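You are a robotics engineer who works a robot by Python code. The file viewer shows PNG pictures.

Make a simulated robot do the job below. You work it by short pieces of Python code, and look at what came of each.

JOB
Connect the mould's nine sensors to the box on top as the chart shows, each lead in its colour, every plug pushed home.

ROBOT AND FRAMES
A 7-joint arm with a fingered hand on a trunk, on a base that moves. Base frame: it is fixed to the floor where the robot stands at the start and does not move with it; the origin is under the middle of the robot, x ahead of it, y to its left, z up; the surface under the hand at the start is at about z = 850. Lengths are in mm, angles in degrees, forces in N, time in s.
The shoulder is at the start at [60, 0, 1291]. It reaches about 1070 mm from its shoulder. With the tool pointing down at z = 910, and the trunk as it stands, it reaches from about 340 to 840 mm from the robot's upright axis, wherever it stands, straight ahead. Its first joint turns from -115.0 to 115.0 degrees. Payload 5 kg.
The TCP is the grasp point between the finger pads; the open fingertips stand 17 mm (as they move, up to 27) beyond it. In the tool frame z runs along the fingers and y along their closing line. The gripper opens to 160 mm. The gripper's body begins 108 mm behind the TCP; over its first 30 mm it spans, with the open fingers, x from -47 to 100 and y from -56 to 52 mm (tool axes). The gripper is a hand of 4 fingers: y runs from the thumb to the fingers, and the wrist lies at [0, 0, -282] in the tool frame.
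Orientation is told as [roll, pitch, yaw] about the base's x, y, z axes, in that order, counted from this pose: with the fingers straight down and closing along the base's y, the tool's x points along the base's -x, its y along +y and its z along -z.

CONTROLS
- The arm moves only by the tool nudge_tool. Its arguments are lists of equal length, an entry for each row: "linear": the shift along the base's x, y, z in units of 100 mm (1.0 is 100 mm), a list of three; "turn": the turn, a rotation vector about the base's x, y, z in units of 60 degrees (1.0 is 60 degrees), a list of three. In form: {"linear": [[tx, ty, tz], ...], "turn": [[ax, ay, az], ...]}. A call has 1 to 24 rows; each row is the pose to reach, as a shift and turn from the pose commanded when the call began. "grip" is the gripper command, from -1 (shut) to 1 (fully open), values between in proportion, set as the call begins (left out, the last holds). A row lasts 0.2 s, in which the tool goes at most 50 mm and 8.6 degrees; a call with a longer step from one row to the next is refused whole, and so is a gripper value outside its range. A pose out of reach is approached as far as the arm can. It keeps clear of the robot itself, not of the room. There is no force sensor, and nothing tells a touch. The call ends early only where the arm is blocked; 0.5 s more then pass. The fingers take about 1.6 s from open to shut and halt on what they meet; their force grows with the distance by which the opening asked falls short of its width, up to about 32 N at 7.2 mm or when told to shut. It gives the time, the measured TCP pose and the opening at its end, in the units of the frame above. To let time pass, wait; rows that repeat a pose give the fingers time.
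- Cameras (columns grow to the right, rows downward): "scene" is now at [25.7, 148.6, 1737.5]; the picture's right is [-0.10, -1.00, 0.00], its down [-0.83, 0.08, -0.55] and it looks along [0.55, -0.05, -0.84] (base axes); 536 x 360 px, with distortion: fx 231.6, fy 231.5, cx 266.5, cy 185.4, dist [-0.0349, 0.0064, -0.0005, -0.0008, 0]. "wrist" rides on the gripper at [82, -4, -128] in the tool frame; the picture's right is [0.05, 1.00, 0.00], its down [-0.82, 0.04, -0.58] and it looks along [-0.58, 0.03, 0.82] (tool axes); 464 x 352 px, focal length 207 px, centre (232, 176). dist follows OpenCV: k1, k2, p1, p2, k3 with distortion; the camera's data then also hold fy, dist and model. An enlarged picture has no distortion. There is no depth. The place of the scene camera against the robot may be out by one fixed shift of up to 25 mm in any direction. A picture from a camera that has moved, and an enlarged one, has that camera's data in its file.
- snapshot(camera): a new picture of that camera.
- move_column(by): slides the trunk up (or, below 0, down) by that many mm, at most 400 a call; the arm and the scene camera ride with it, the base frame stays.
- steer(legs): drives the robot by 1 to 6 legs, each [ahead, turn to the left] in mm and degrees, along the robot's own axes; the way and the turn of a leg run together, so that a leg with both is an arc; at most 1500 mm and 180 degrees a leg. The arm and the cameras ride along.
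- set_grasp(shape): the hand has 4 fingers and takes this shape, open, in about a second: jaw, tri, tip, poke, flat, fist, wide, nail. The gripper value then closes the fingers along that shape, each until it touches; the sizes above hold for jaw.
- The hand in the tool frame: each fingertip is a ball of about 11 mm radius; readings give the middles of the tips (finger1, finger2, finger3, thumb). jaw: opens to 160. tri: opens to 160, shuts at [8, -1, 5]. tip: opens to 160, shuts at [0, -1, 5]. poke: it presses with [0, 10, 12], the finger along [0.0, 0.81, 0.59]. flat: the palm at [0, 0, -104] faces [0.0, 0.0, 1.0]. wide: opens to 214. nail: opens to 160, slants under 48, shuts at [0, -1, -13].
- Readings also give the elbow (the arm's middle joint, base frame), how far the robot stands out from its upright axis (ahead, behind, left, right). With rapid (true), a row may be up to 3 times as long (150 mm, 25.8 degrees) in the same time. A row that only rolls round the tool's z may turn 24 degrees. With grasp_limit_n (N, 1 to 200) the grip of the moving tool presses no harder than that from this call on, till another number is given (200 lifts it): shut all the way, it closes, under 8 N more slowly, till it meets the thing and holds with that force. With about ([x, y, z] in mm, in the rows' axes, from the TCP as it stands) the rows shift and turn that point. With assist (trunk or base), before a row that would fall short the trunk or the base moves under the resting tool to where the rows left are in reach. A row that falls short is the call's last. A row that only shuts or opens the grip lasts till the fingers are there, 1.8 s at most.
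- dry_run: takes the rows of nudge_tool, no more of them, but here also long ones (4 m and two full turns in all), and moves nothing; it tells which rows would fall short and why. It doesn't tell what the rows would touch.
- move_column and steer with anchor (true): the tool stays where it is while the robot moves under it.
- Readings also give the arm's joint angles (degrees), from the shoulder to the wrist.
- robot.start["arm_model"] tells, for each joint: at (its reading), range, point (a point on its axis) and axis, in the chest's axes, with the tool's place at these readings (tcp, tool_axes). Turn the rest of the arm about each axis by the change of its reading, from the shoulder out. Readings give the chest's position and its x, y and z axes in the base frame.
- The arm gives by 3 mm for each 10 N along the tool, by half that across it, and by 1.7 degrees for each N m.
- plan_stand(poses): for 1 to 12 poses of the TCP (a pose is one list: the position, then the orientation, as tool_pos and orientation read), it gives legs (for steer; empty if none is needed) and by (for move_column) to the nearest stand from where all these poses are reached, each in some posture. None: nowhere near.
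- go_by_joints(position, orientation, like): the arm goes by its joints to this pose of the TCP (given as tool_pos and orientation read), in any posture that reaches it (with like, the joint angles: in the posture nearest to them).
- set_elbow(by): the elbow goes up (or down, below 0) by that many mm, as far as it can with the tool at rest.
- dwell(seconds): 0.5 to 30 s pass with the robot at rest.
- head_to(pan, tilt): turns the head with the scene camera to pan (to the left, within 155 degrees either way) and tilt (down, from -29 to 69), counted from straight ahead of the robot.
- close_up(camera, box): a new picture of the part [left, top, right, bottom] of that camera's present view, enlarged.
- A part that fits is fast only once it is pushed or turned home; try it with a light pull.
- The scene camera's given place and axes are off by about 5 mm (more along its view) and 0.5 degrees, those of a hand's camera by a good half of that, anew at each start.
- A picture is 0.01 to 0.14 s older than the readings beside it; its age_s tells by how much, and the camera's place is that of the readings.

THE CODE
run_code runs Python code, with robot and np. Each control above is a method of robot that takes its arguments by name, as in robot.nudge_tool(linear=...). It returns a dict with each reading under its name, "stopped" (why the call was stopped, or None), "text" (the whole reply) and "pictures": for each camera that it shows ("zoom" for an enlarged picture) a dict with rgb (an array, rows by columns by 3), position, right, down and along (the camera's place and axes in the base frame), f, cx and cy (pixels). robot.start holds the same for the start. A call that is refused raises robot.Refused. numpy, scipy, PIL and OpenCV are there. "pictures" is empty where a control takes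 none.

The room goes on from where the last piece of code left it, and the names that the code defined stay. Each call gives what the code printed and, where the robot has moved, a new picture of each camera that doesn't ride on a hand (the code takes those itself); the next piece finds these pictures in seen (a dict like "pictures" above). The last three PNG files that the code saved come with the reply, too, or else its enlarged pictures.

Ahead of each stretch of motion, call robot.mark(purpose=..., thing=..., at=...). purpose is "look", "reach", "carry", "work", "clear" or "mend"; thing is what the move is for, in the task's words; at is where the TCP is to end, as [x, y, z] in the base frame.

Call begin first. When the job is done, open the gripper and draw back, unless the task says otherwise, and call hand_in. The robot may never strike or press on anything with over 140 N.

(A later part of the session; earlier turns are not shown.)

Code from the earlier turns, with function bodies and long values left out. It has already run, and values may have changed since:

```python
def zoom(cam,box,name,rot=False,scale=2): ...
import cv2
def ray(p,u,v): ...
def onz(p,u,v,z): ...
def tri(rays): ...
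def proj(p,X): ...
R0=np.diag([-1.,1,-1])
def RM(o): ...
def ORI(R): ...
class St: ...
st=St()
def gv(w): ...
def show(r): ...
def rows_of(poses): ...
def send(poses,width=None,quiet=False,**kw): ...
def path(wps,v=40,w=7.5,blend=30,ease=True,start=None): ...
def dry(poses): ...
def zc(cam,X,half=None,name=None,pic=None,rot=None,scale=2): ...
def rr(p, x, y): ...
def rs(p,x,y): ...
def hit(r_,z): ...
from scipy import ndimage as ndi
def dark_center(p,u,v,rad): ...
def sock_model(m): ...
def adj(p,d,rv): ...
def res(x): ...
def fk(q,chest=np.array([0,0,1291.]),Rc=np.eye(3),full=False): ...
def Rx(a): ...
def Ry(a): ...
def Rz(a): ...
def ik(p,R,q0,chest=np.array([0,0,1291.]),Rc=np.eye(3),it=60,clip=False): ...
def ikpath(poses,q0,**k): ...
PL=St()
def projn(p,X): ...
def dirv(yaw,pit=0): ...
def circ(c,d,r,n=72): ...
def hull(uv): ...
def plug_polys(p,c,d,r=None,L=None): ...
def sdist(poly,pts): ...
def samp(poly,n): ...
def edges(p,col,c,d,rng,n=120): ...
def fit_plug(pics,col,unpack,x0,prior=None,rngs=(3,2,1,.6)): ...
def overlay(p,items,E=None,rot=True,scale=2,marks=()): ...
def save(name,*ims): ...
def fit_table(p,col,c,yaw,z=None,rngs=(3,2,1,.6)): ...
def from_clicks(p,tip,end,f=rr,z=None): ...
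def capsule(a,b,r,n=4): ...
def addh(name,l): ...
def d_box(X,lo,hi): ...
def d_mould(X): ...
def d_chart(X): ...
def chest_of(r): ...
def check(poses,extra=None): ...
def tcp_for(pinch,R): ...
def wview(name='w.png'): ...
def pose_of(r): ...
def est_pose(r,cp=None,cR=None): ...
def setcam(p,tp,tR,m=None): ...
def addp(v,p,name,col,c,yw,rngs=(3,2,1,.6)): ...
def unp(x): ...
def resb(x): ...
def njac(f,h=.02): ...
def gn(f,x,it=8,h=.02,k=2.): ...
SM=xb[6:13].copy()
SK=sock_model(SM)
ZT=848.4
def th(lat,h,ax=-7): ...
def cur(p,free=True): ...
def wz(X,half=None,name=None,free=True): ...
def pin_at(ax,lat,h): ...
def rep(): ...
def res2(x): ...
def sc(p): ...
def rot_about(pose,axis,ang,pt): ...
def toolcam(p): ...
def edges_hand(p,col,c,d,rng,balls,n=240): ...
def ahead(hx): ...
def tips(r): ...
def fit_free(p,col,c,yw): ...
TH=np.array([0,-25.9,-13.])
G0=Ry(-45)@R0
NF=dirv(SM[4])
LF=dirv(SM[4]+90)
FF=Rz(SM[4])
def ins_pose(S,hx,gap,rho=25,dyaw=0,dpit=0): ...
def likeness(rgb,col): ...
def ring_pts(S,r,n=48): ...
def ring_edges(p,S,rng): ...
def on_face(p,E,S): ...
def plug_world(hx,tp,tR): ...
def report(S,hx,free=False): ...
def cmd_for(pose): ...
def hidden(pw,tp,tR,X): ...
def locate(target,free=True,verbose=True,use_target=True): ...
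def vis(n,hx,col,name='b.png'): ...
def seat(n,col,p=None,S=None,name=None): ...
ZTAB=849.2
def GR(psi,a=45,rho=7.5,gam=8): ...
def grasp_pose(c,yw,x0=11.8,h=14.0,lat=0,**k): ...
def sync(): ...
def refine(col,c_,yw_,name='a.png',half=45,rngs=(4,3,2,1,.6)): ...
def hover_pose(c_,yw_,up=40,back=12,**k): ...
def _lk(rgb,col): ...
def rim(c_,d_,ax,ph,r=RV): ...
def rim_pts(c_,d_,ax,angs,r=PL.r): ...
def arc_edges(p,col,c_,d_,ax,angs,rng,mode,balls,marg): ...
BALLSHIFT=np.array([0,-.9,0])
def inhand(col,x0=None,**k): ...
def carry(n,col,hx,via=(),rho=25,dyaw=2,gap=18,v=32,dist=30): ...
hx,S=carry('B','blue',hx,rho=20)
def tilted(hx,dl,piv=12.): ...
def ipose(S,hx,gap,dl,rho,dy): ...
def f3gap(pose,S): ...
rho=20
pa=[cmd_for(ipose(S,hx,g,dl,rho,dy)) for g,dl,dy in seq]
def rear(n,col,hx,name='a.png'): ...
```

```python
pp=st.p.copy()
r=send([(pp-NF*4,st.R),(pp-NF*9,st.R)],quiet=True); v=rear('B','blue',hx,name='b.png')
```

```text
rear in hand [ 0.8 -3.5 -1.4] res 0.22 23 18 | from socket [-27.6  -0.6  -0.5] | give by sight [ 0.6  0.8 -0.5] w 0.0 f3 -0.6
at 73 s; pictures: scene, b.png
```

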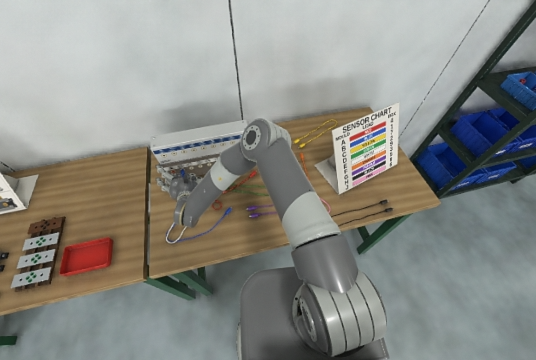

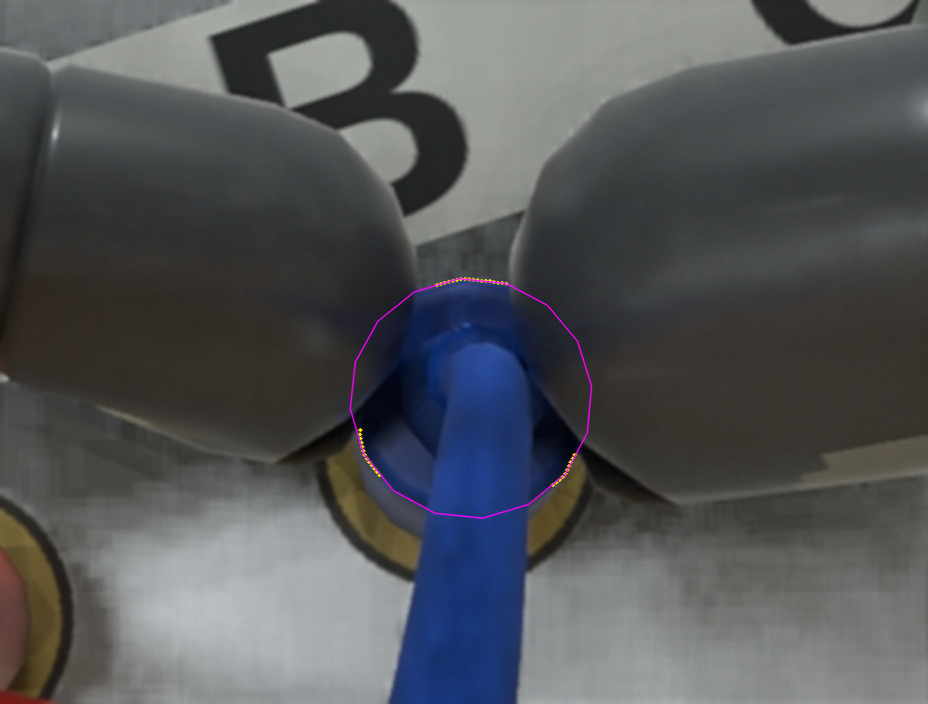

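```python
def release(n,col,end,Rend,v=35):
    robot.mark(purpose='clear',thing=f'{col} plug in socket {n}',at=list(map(float,end)))
    r=send([(st.p,st.R)],width=24,quiet=True)
    u=-st.R[:,2]*.6+np.array([0,0,.8]); u/=np.linalg.norm(u); s0=(st.p+u*7,st.R)
    pa=[s0]+path([(st.p+u*45,st.R),(np.array(end,float),Rend)],start=s0,v=v,w=7.5,blend=20); check(pa); r=send(pa)
release('B','blue',[560,385,985],GR(-8,a=35,gam=0))
wview(); seat('B','blue',name='b.png'); zs_=sc(zc('scene',[560,320,860],half=62,name='a.png'))
```

```text
clearance {'table': (24.4, 'cam', 0), 'mould': (26.9, 'f3', 0), 'chart': (354.6, 'arm', 0)} rows 8
every row is in reach

t 77.0 pos [561.0, 384.2, 985.4] ori [8.9, -34.6, -12.9] w 23.7 stopped None
  cmd [560. 385. 985.] [  9.1 -34.7 -13.2] tips [[29.6, 119.4, -10.2], [0.1, 24.0, -11.1], [-29.7, 118.0, -7.7], [-0.2, -25.8, -13.9]] q [-3.4, 64.3, 57.8, 110.1, 89.4, -76.4, -117.2] elb [415.1, 53.7, 1441.0] chest [0.7, -0.3, 1291.8]
seat B blue gap 1.29 yaw -0.0 pitch 0.4 [-0.05, -0.0] res 0.13 101
at 77 s; pictures: scene, w.png, b.png, a.png
```

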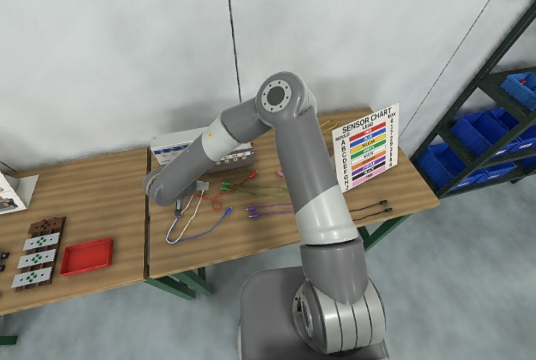

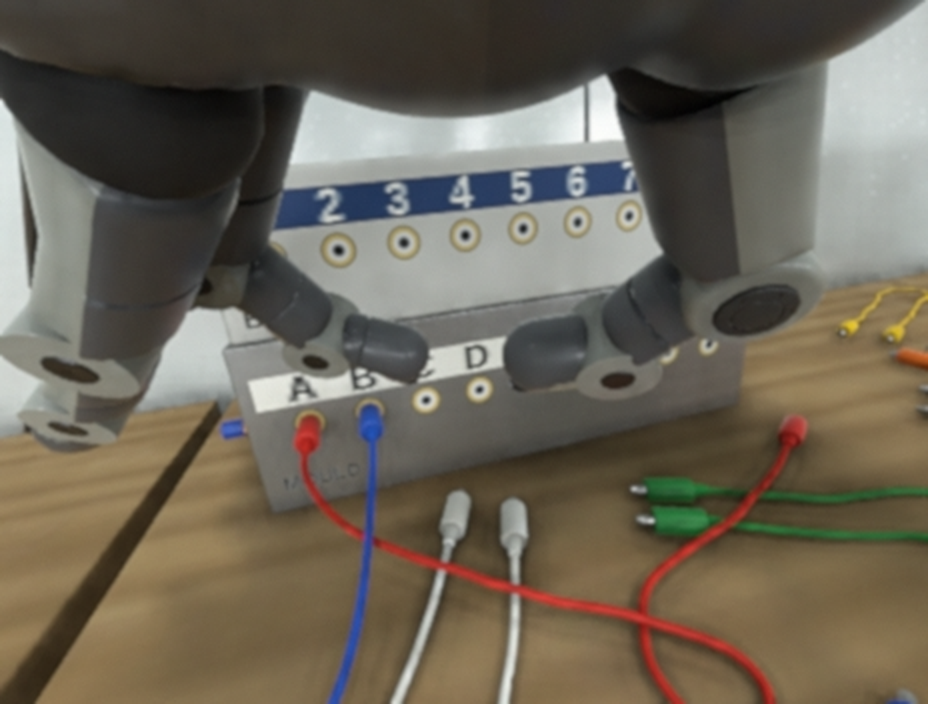

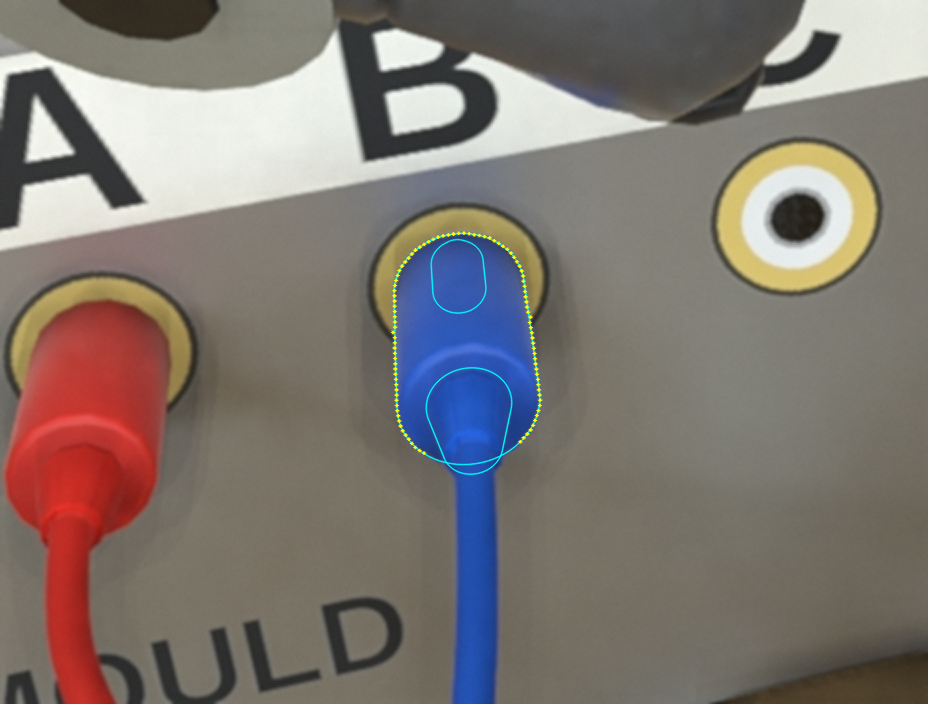

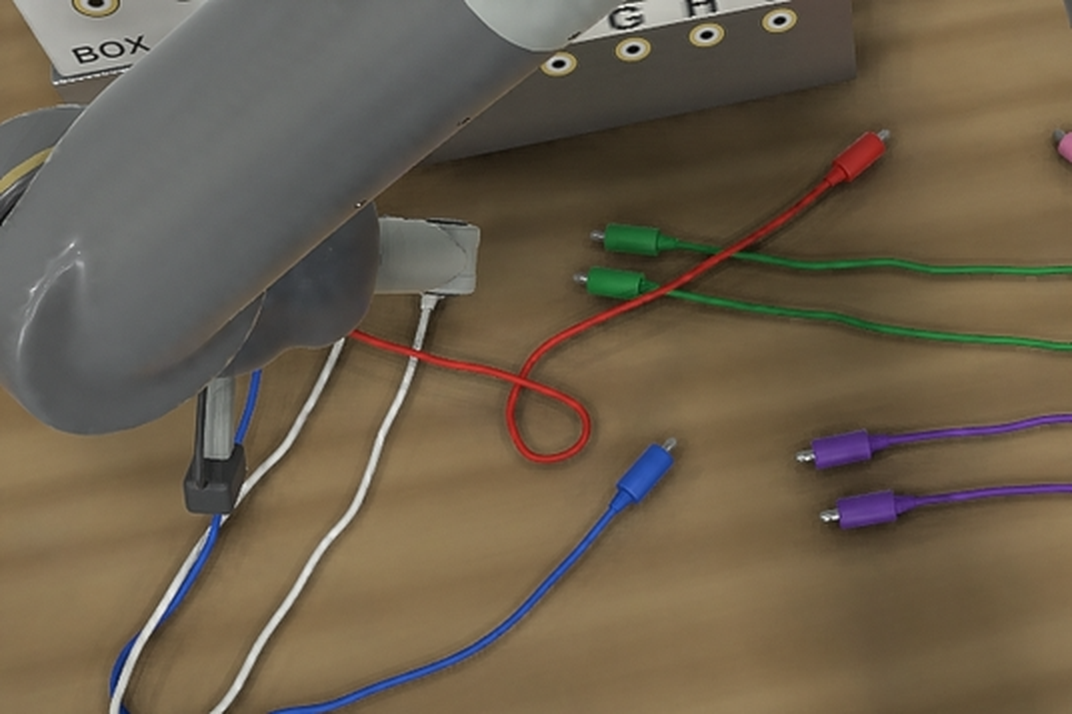

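```python
def outer_edges(p,S,r0,rng):
    if 'like_ring' not in p: p['like_ring']=likeness(p['rgb'],'ring')
    p['blur']=cv2.GaussianBlur(p['rgb'].astype(np.float32),(0,0),.7); H,Wd=p['like_ring'].shape; out=[]; t=np.arange(r0-rng-1,r0+rng+1.01,.05)
    for u in ring_pts(np.zeros(3),1,72):
        uv=projn(p,S+t[:,None]*u)-.5
        if uv.min()<0 or uv[:,0].max()>Wd-1 or uv[:,1].max()>H-1: continue
        g=ndi.map_coordinates(p['blur'][...,:2].mean(2),[uv[:,1],uv[:,0]],order=1); lk=ndi.map_coordinates(p['like_ring'],[uv[:,1],uv[:,0]],order=1)
        K=16; i=K+np.argmin(g[K:-K]/np.minimum(g[:-2*K],g[2*K:]))      # the thin dark line round the ring
        if lk[i-K]<.4 or g[i]>.8*min(g[i-K],g[i+K]): continue
        w=np.clip(.5*(min(g[i-K],g[i+K])+g[i])-g[i-K:i+K+1],0,None); out.append(projn(p,S+(t[i-K:i+K+1]@w/w.sum())*u)[0])
    return np.array(out).reshape(-1,2)
def ring_fit(p,S,r0=None):
    S0=S.copy()
    for rg in(1.5,.6):
        E=outer_edges(p,S,r0 or RO,rg)
        if len(E)<10: return None
        X=on_face(p,E,S0); x,_,rs_=gn(lambda x:np.r_[np.linalg.norm(X-S0-x[0]*LF-[0,0,x[1]],axis=1)-x[2],(x[2]-(r0 or RO))*(0.01 if r0 else 5),x[:2]*.02],[0,0,r0 or RO],k=.08); S=S0+x[0]*LF+[0,0,x[1]]
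    return S,x,len(E)
for n in 'CD34':
    S=locate(n,use_target=False,verbose=False); p=setcam(zc('wrist',S),st.tp,st.tR); print(n,ring_fit(p,S,10.2)[1].round(2).tolist())
RO=10.2
```

```text
C [-0.08, 0.03, 10.05]
D [0.0, 0.06, 10.06]
3 [-0.01, -0.03, 9.95]
4 [0.03, -0.02, 9.95]
at 77 s; pictures: 577_zoom.png, 578_zoom.png, 580_zoom.png
```

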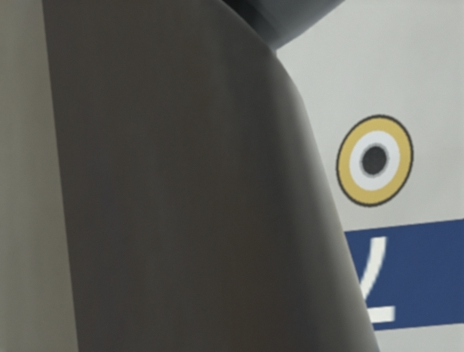

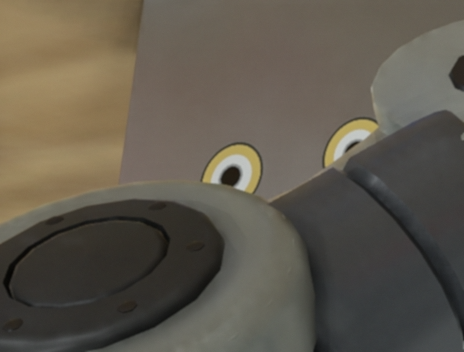

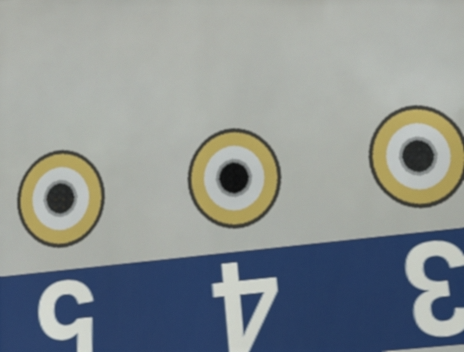

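```python
RO=10.05
def seat(n,col,name=None,p=None,S=None):
    if p is None:
        S=locate(n,use_target=False,verbose=False); p=setcam(zc('wrist',S-NF*14),st.tp,st.tR)
    q=ring_fit(p,S)
    if q: S=q[0]
    un=lambda x:(S-NF*x[0]+LF*x[3]+[0,0,x[4]]-dirv(SM[4]+x[1],x[2])*PL.L/2,dirv(SM[4]+x[1],x[2]))
    x,E,e,k=fit_plug([p],col,un,np.zeros(5),prior=lambda x:np.r_[x[1:3]/2,x[3:]/.03],rngs=(2,1,.5))
    print('seat',n,col,'gap %.2f yaw %.1f pitch %.1f'%tuple(x[:3]),'res %.2f'%e,k,'ring',None if q is None else (q[1].round(2).tolist(),q[2]))
    st.sim=overlay(p,[un(x)],E[0],marks=[ring_pts(S,RO)])
    if name: save(name,st.sim)
    return x
seat('A','red'); seat('B','blue')
wz_=wz([612,385,856],half=45); gz=wz([610,255,856],half=50)
WH=[fit_table(wz_,'white',[622,402],-12,rngs=(8,5,3,1,.6)),fit_table(wz_,'white',[615,364],-12,rngs=(8,5,3,1,.6))]
GN=[fit_table(gz,'green',[631,258],77,rngs=(6,4,2,1,.6)),fit_table(gz,'green',[598,268],75,rngs=(8,5,3,1,.6))]
RD=fit_table(zs_,'red',*from_clicks(zs_,(888,131),(832,183),rs))
for q in WH+GN+[RD]: print(q[0],round(q[1],1),q[3:])
save('a.png',overlay(wz_,[(q[0],dirv(q[1])) for q in WH])); save('b.png',overlay(gz,[(q[0],dirv(q[1])) for q in GN]))
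zc('scene',[430,440,850],half=60,name='c.png');
```

```text
seat A red gap 0.61 yaw 1.0 pitch -0.4 res 0.16 102 ring ([-0.17, -0.01, 10.03], 47)
seat B blue gap 1.32 yaw -0.1 pitch 0.4 res 0.11 101 ring ([-0.12, -0.0, 10.04], 40)
[637.  394.6 856.6] -14.3 (0.3103439169100208, 92)
[621.4 360.2 856.6] -10.6 (0.5959100455902644, 94)
[630.9 256.8 856.6] 77.2 (0.5448251519322728, 95)
[604.2 265.8 856.6] 74.8 (0.6022677968992958, 88)
[673.2 133.2 856.6] -48.4 (0.2593077557310104, 105)
at 77 s; pictures: a.png, b.png, c.png
```

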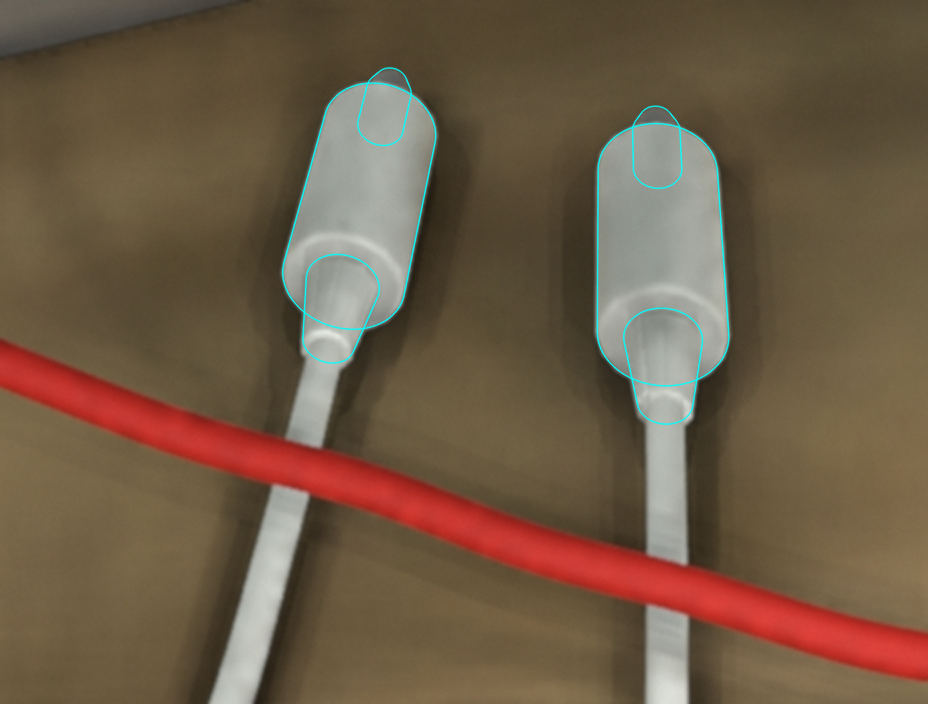

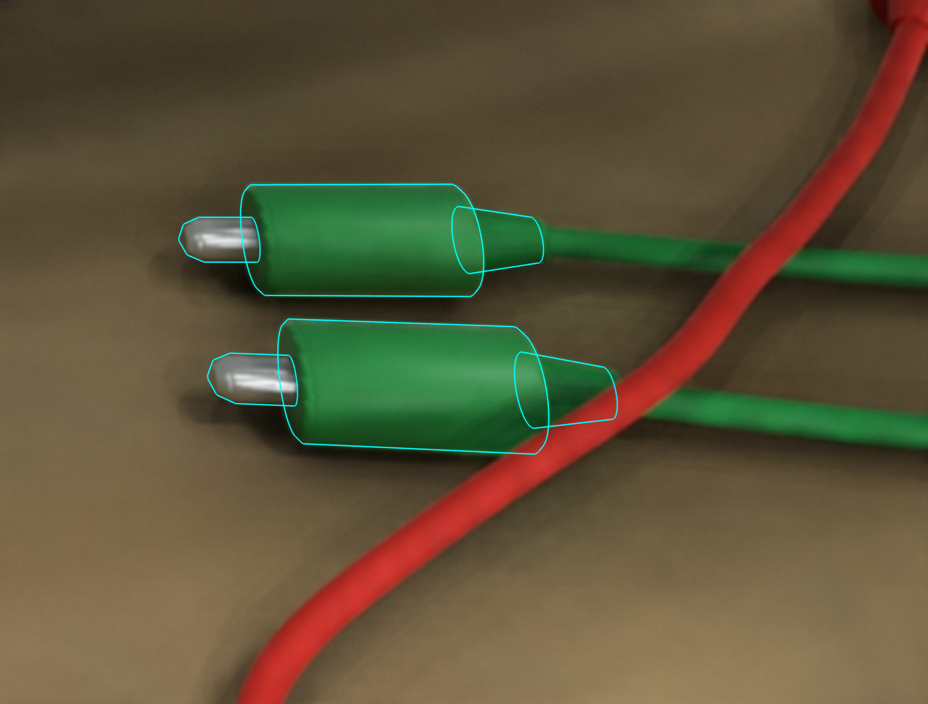

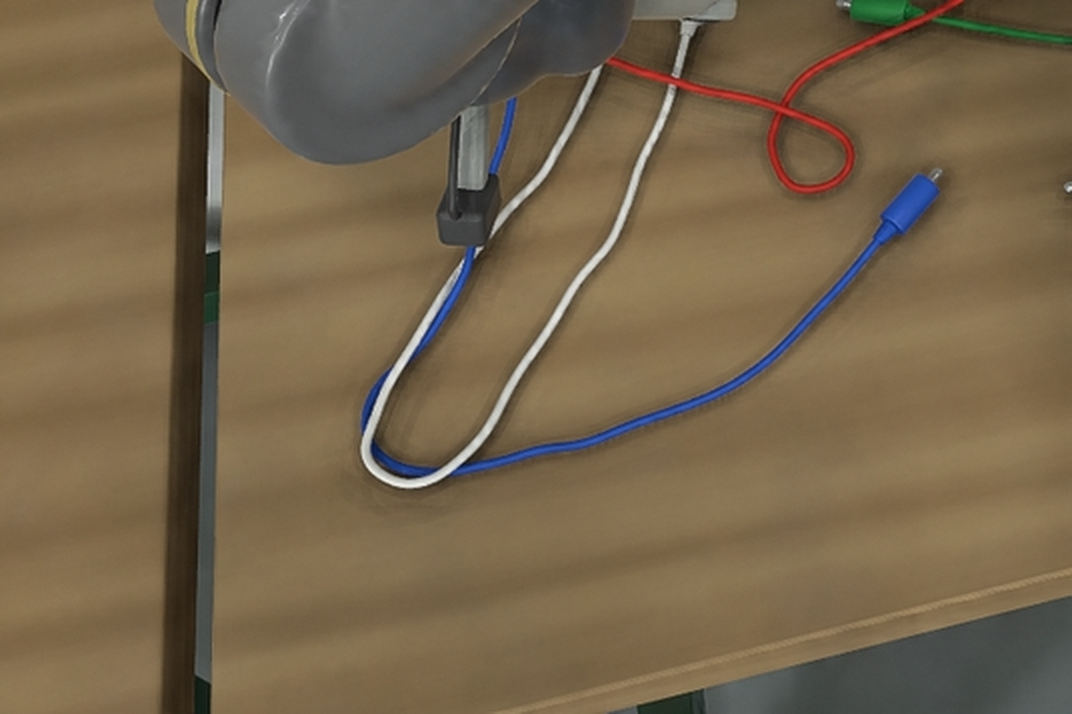

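```python
lt=sc(zc('scene',[640,640,850],half=85,name='a.png'))
pw=cur(robot.snapshot(camera='wrist')['pictures']['wrist'])
o_,d_=rr(pw,222,403); X=hit((o_,d_),849); print(X)
lw=wz(X,name='b.png'); ls=sc(zc('scene',X,name='c.png'))
```

```text
[894.  657.4 849. ]
at 77 s; pictures: a.png, b.png, c.png
```

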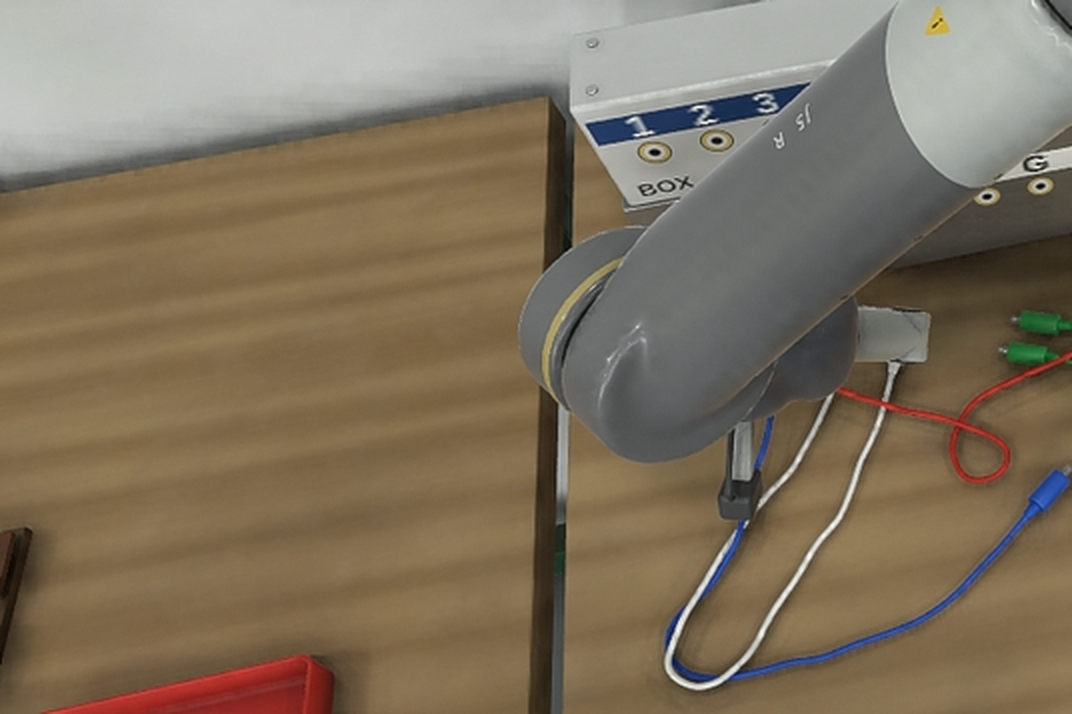

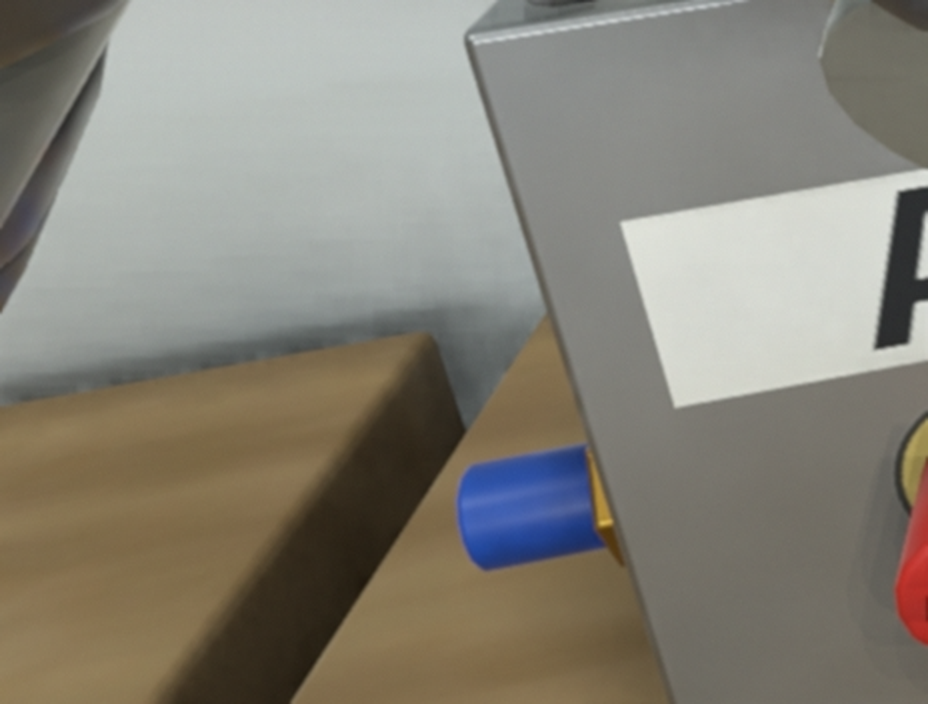

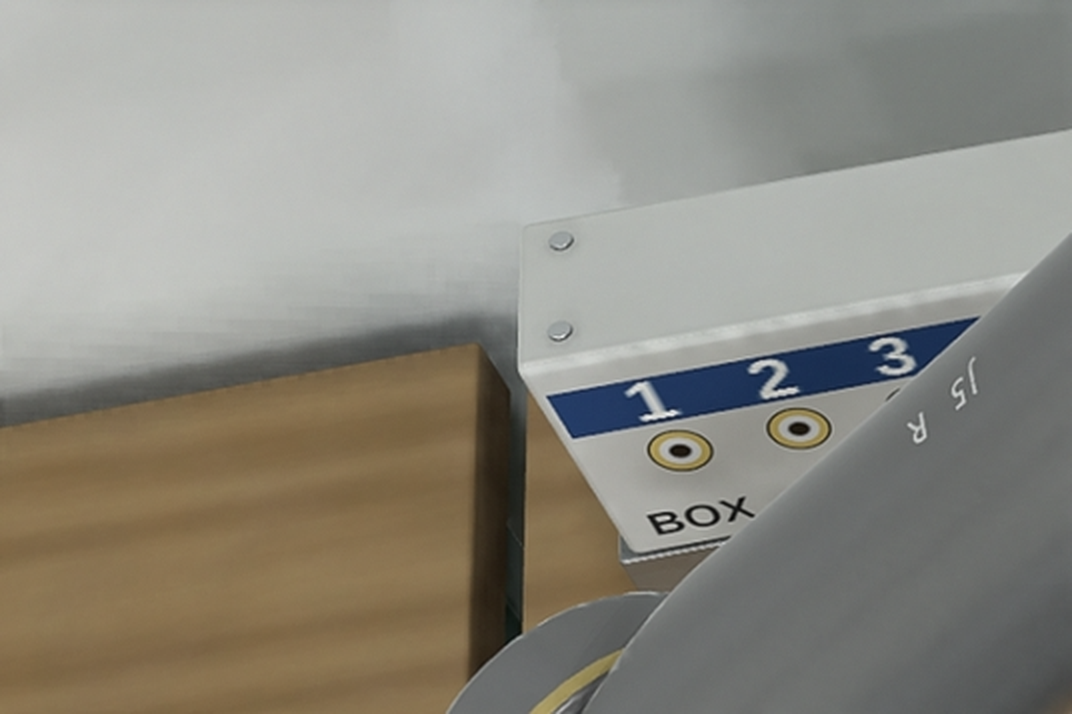

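```python
print('left table corner',tri([rr(lw,431,333),rs(ls,478,343)]))
for nm,(x,y) in dict(ltedge_near=(530,700),myedge_near=(565,700),ltedge_mid=(540,420),myedge_mid=(571,420),tray=(318,657),board=(30,528),whiteU=(700,690)).items(): print(nm,hit(rs(lt,x,y),849 if nm!='tray' else 870))
for nm,(p,ps) in dict(a=([620,700,0],45),b=([560,660,0],60),c=([690,660,0],30),d=([520,720,0],75)).items():
    g=grasp_pose(np.array(p,float),ps,gam=0); print(nm,dry([g]).split('fingertips')[0][:200])
```

```text
left table corner (array([904.2, 668.8, 849.6]), [0.4, 0.4])
ltedge_near [376.4 586.6 849. ]
myedge_near [374.2 564.2 849. ]
ltedge_mid [586.5 618.6 849. ]
myedge_mid [584.4 596.3 849. ]
tray [410.2 716.3 870. ]
board [533.5 953.6 849. ]
whiteU [372.5 478.4 849. ]
a every row is in reach

b every row is in reach

c every row is in reach

d every row is in reach
at 77 s; pictures: scene
```

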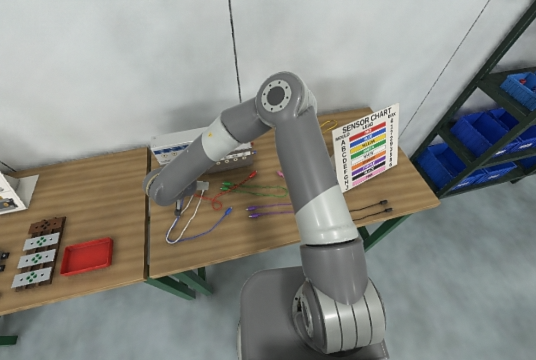

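```python
def skew_pose(c_,yw_,hyaw,ax=-2,rho=8,h=14.0,lat=0,a=45):
    """hand turned to hyaw, nails meeting the plug's axis at ax from its middle"""
    R=Rz(hyaw)@Rx(rho)@Ry(-a)@R0; Rw=R@G0.T; N=np.r_[c_[:2],0]+dirv(yw_)*ax+dirv(hyaw+90)*lat
    p=N-Rw@np.array([2.2,-3.6,-.6]); p[2]=ZTAB+h-(R@TH)[2]; return p,R
c,yw=RD[0],RD[1]
g=skew_pose(c,yw,2,rho=13); hp_=(g[0]+[-15,0,45],g[1])
pa=path([(hp_[0]+[-25,40,35],hp_[1]),hp_],v=40,w=7); check(pa+[g])
robot.mark(purpose='reach',thing='red lead, second plug',at=g[0].tolist())
r=send(pa,width=30); c,yw=refine('red',c,yw,half=50); wview(); tips(r)
```

```text
clearance {'table': (2.3, 'th', 9), 'mould': (25.9, 'f3', 9), 'chart': (216.7, 'th', 9)} rows 10
every row is in reach

t 79.3 pos [654.6, 137.4, 903.7] ori [18.0, -43.5, -10.8] w 30.0 stopped None
  cmd [654.6 138.  905.1] [ 18.1 -43.5 -10.7] tips [[29.9, 119.2, -10.3], [-0.3, 25.5, -12.3], [-30.6, 120.8, -11.2], [-0.6, -28.2, -14.1]] q [32.6, 72.0, 46.7, 121.7, 32.5, -56.4, -118.4] elb [396.1, -179.9, 1384.3] chest [0.5, 0.0, 1289.1]
red at [674.6 132.3 856.6] -48.3 moved [1.6 0.5 0. ] res 0.22 104 | free [-0.4 -0.5  0.3] -48.1 0.18
t 79.3 w 30.0 [[29.9, 119.2, -10.3], [-0.3, 25.5, -12.3], [-30.6, 120.8, -11.2], [-0.6, -28.2, -14.1]]
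at 79 s; pictures: scene, a.png, w.png
```

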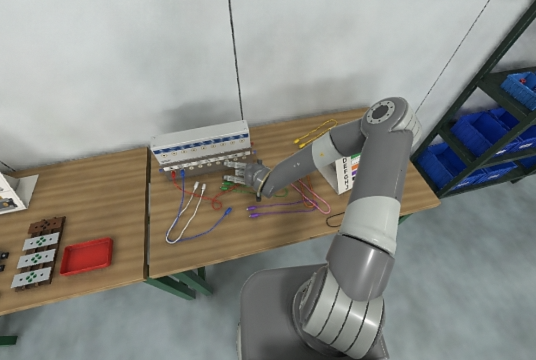

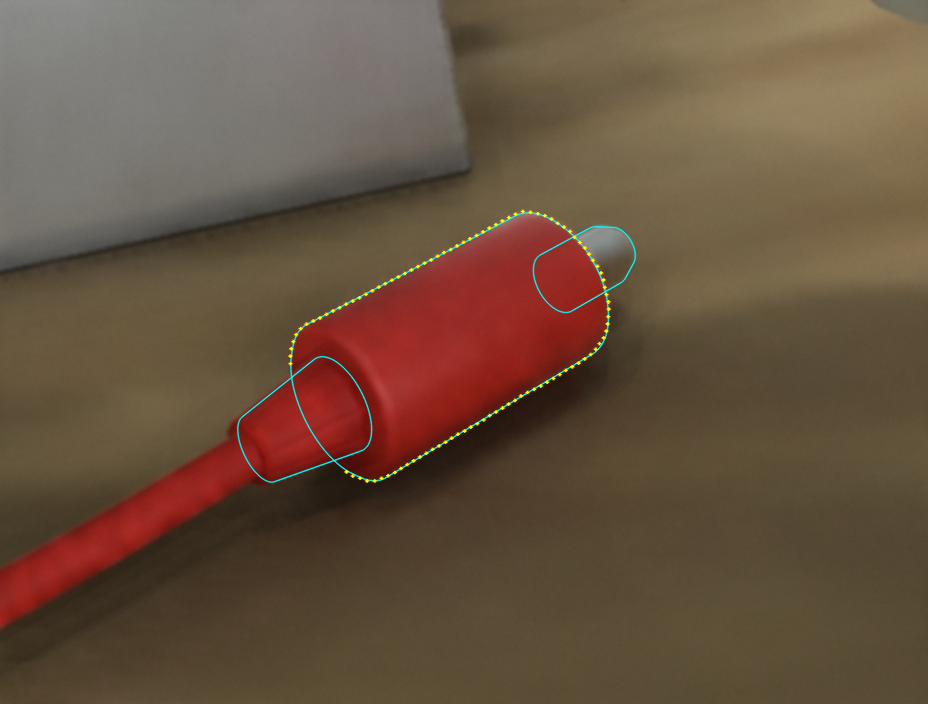

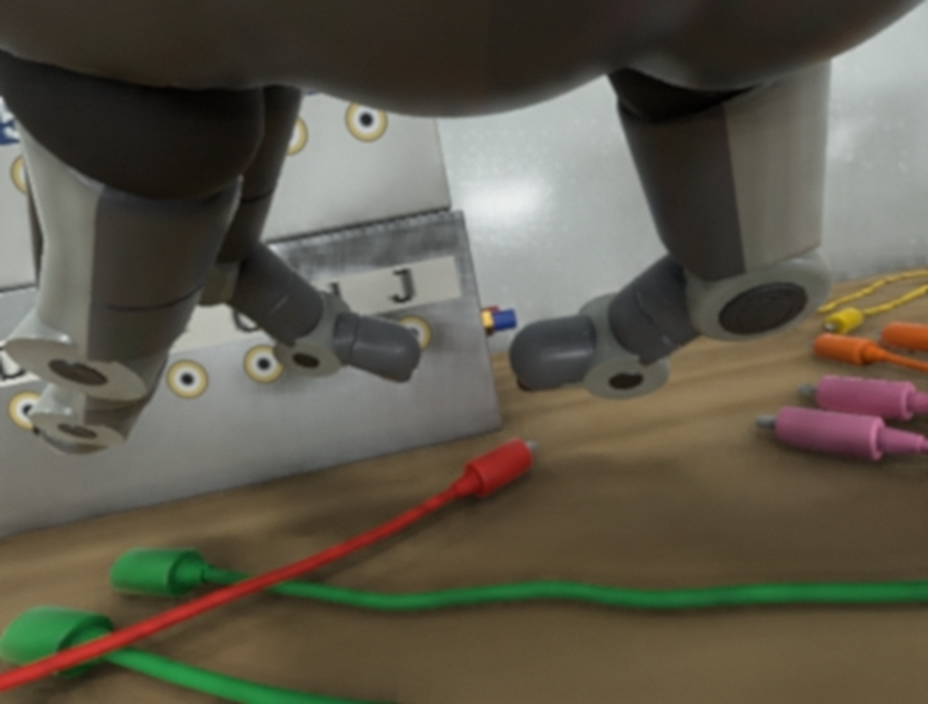

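```python
sync(); d=dirv(2); l=dirv(92)
gp,R=cmd_for(skew_pose(c,yw,2,rho=13,lat=-1)); c=np.r_[c[:2],ZT]
r=send([(gp-d*8+[0,0,30],R),(gp+[0,0,13],R),(gp+[0,0,4],R),(gp,R)],quiet=True)
r=send([(gp,R)],width=0,grasp_limit_n=8); rep()
k5=wz(c+[0,0,10],half=55,free=False,name='a.png')
```

```text
t 81.8 pos [670.6, 136.5, 860.9] ori [18.0, -43.5, -10.5] w 9.9 stopped None
  cmd [670.9 136.2 860.8] [ 18.1 -43.6 -10.6] tips [[29.9, 119.2, -10.3], [-0.4, 16.6, -11.4], [-30.1, 118.9, -9.7], [-0.1, -15.0, -13.9]] q [31.3, 77.9, 44.1, 115.5, 27.7, -54.6, -119.0] elb [401.3, -178.3, 1341.7] chest [0.9, 0.4, 1292.8]
off [-0.1  0.3  1.1] rot [-0.09, -0.02, 0.1]
tips [[-115.5, 54.1, 26.7], [-21.5, 3.2, 25.4], [-80.8, 81.0, 67.6], [1.3, -18.1, 19.8]]
at 82 s; pictures: scene, a.png
```

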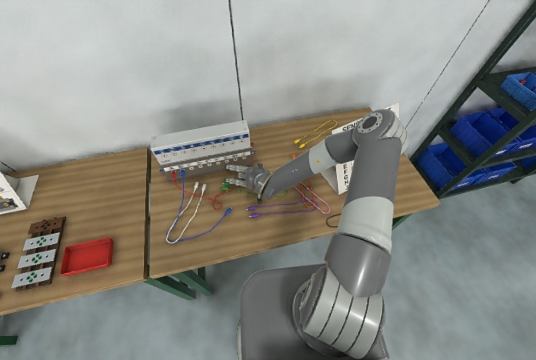

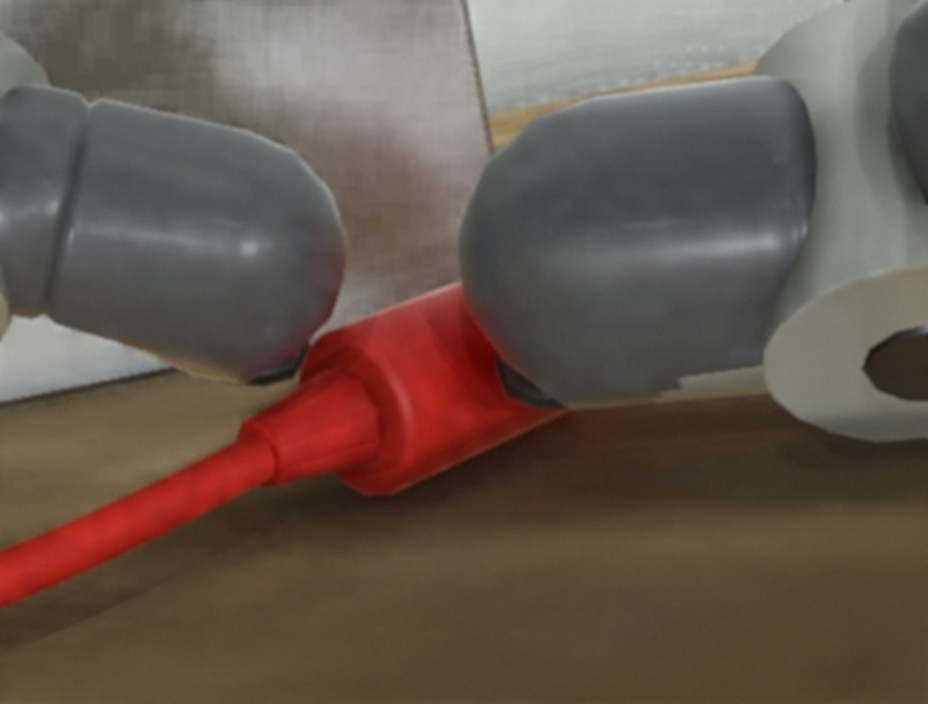

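```python
robot.mark(purpose='mend',thing='red lead, second plug',at=gp.tolist())
g,R=skew_pose(c,yw,-4,rho=11,lat=-1,h=13.6); g=g+[0,0,-.8]; d=dirv(-4); l=dirv(86); print(g,gp); check([(g,R)])
r=send([(st.p,st.R),(g+[0,0,3],R),(g,R)],width=28,quiet=True)
r=send([(g,R),(g+[0,0,-.7],R),(g+[0,0,-1.5],R),(g+[0,0,-1.8],R),(g+[0,0,-1.8],R)],width=0,grasp_limit_n=12); rep()
k5=wz(c+[0,0,10],half=55,free=False,name='a.png')
```

```text
[671.3 136.3 857.9] [670.9 136.2 860.8]
clearance {'table': (2.1, 'th', 0), 'mould': (12.6, 'f3', 0), 'chart': (218.2, 'th', 0)} rows 1
every row is in reach

t 86.1 pos [669.6, 137.9, 858.8] ori [15.3, -43.7, -14.8] w 9.5 stopped None
  cmd [671.3 136.3 856.1] [ 15.4 -44.  -14.8] tips [[29.4, 110.6, -2.8], [-0.2, 14.3, -12.4], [-30.5, 109.2, -4.6], [0.2, -18.5, -14.9]] q [27.8, 79.2, 44.8, 114.6, 36.6, -63.3, -116.1] elb [414.6, -154.8, 1338.1] chest [0.1, -1.7, 1293.2]
off [-1.  -0.5  2.2] rot [-0.15, 0.12, 0.03]
tips [[-100.9, 64.1, 12.6], [-21.0, 2.5, 21.4], [-64.6, 85.9, 55.0], [0.2, -22.2, 16.6]]
at 86 s; pictures: scene, a.png
```

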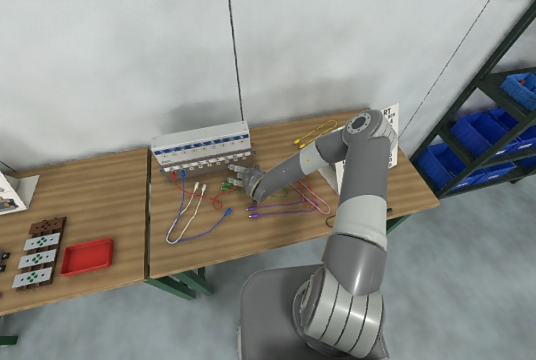

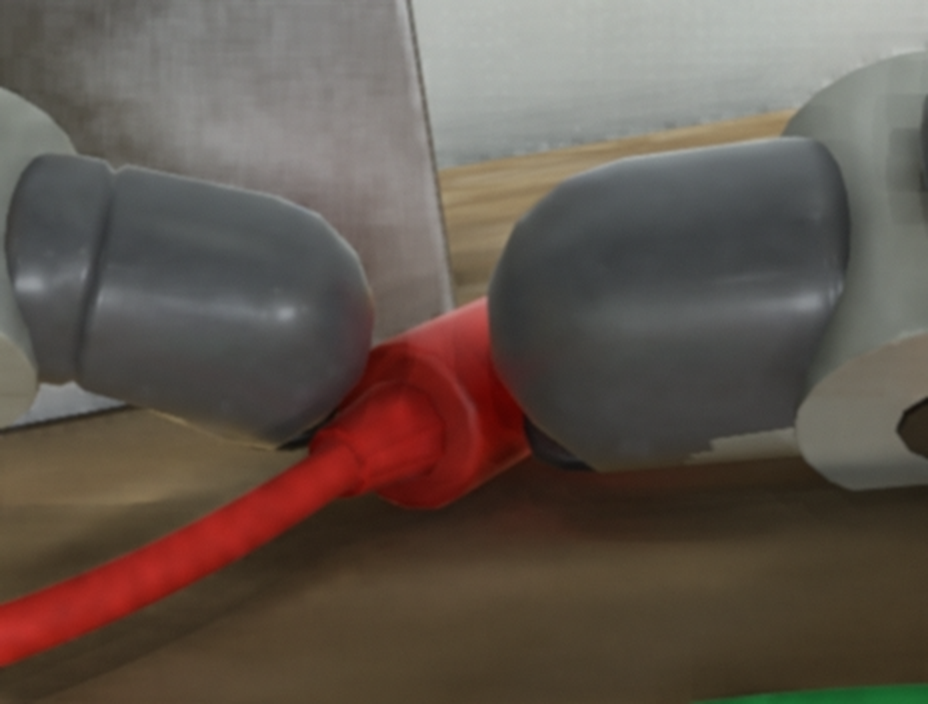

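```python
robot.mark(purpose='carry',thing='red lead, second plug, to the clear tabletop',at=[590,715,860])
r=send([(g+[0,0,3],R),(g+[-4,0,12],R),(g+[-12,3,28],R),(g+[-25,10,50],R)])
hz=zc('wrist',st.p,half=55,name='a.png'); wview();
```

```text
t 87.4 pos [645.0, 146.4, 908.9] ori [15.2, -43.7, -14.7] w 0.0 stopped None
  cmd [646.3 146.3 907.9] [ 15.4 -44.  -14.8] tips [[30.3, 124.3, -14.8], [0.0, 7.5, -10.7], [-30.4, 124.2, -13.8], [0.1, -11.9, -13.1]] q [28.4, 72.5, 47.6, 122.3, 42.3, -66.3, -114.2] elb [404.2, -155.7, 1383.9] chest [0.6, -1.7, 1293.0]
at 87 s; pictures: scene, a.png, w.png
```

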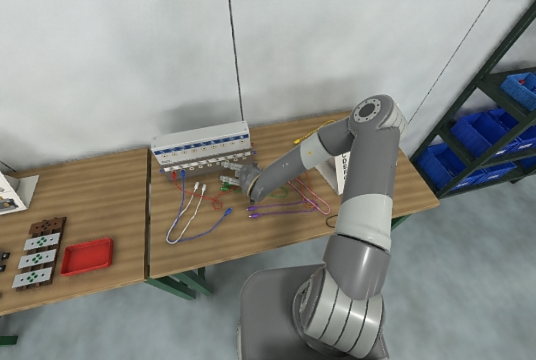

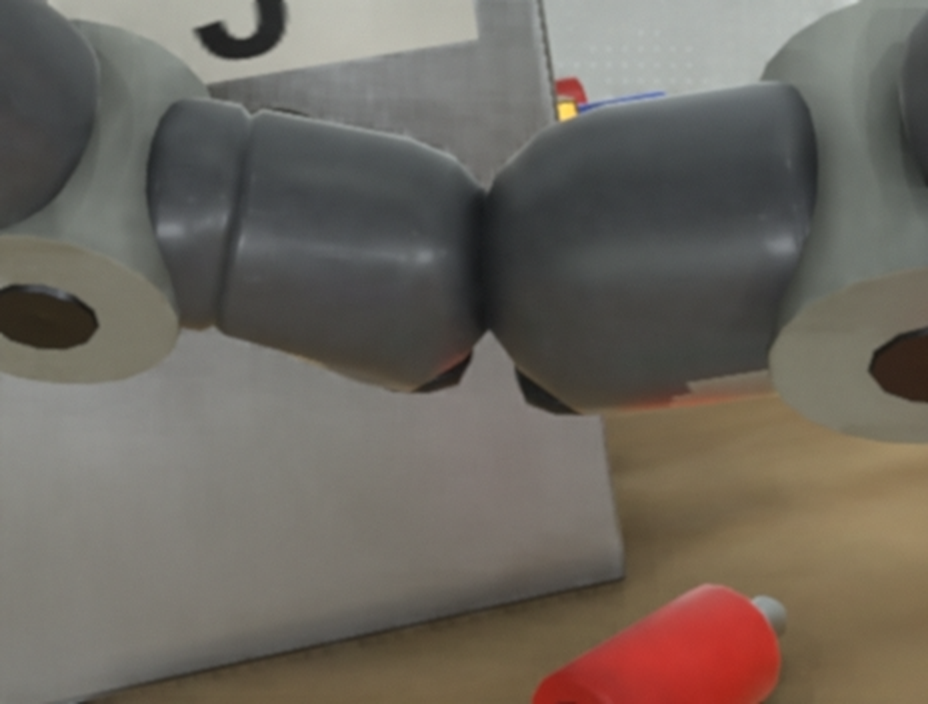

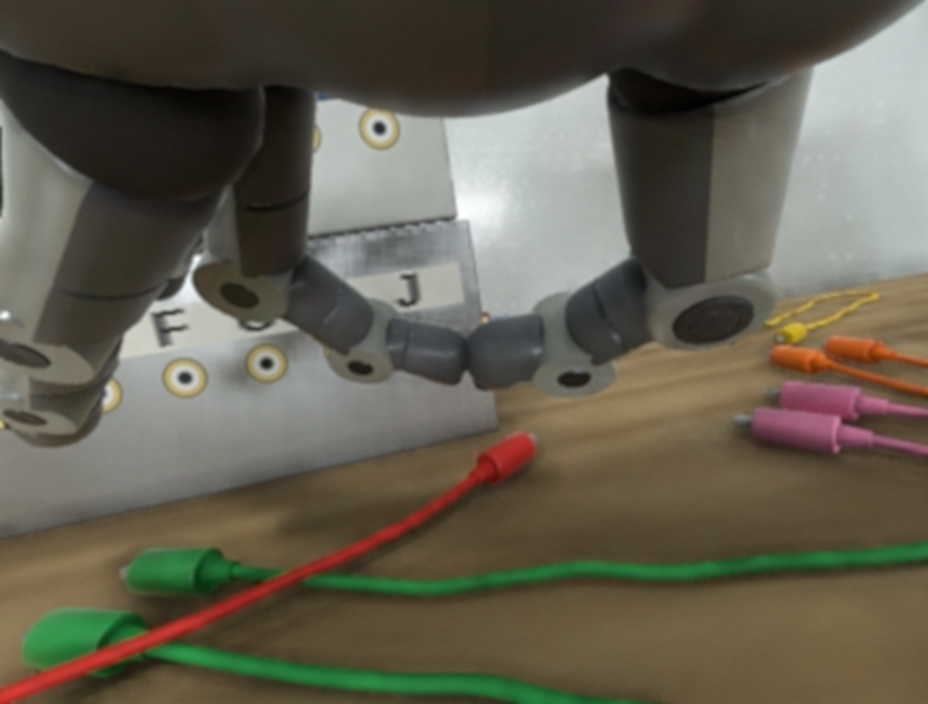

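```python
c,yw=refine('red',c,-38,half=50,name=None,rngs=(6,4,3,2,1,.6))
def RR(psi,a=45,rho=0,sig=0): return Rz(psi)@Rx(rho)@Ry(-a)@R0@Rz(sig)
def flip_pose(c_,yw_,ax=-6,rho=7.5,h=13.8,lat=0,a=45):
    R=RR(yw_,a,-rho,180); N=np.r_[c_[:2],0]+dirv(yw_)*ax+dirv(yw_+90)*lat
    p=N-R@np.array([1.1,-3.6,2.0]); p[2]=ZTAB+h-(R@TH)[2]; return p,R
def roll_rows(p,R,ang,step=22):
    n=int(np.ceil(abs(ang)/step)); return [(np.array(p,float),R@Rz(ang*(i+1)/n)) for i in range(n)]
g=flip_pose(c,yw); hp_=(g[0]+[0,0,45]-dirv(yw)*12,g[1])
pm=np.array([560,190,1000.]); Rm=RR(-20,35,0,25)
pa=path([(pm,Rm)],v=40,w=8); pa+=roll_rows(pm,Rm,120); s0=pa[-1]; pa+=path([hp_],start=s0,v=35,w=8)
check(pa+[g])
robot.mark(purpose='mend',thing='red lead, second plug',at=g[0].tolist())
r=send(pa,width=24); c,yw=refine('red',c,yw,half=50); wview(); tips(r)
```

```text
red at [681.9 131.2 856.6] -45.4 moved [6.4 3.7 0. ] res 0.24 100 | free [-0.3 -0.2  0.2] -45.3 0.21
clearance {'table': (3.0, 'f3', 20), 'mould': (1.9, 'th', 20), 'chart': (222.3, 'f1', 20)} rows 21
every row is in reach

t 91.9 pos [665.3, 143.8, 902.3] ori [10.2, 44.7, 141.8] w 22.0 stopped None
  cmd [665.2 143.2 902.3] [ 10.5  44.5 142.1] tips [[30.3, 125.0, -15.0], [-0.4, 21.6, -11.7], [-29.6, 125.2, -15.4], [0.4, -24.3, -13.7]] q [-2.5, 73.0, 40.7, 91.2, 106.6, -93.0, 74.2] elb [436.7, 45.1, 1376.7] chest [-0.5, 0.9, 1291.3]
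red at [680.5 132.7 856.6] -46.0 moved [-2.1  0.   0. ] res 0.36 104 | free [-0.5  0.2  1.5] -46.1 0.17
t 91.9 w 22.0 [[30.3, 125.0, -15.0], [-0.4, 21.6, -11.7], [-29.6, 125.2, -15.4], [0.4, -24.3, -13.7]]
at 92 s; pictures: scene, a.png, w.png
```

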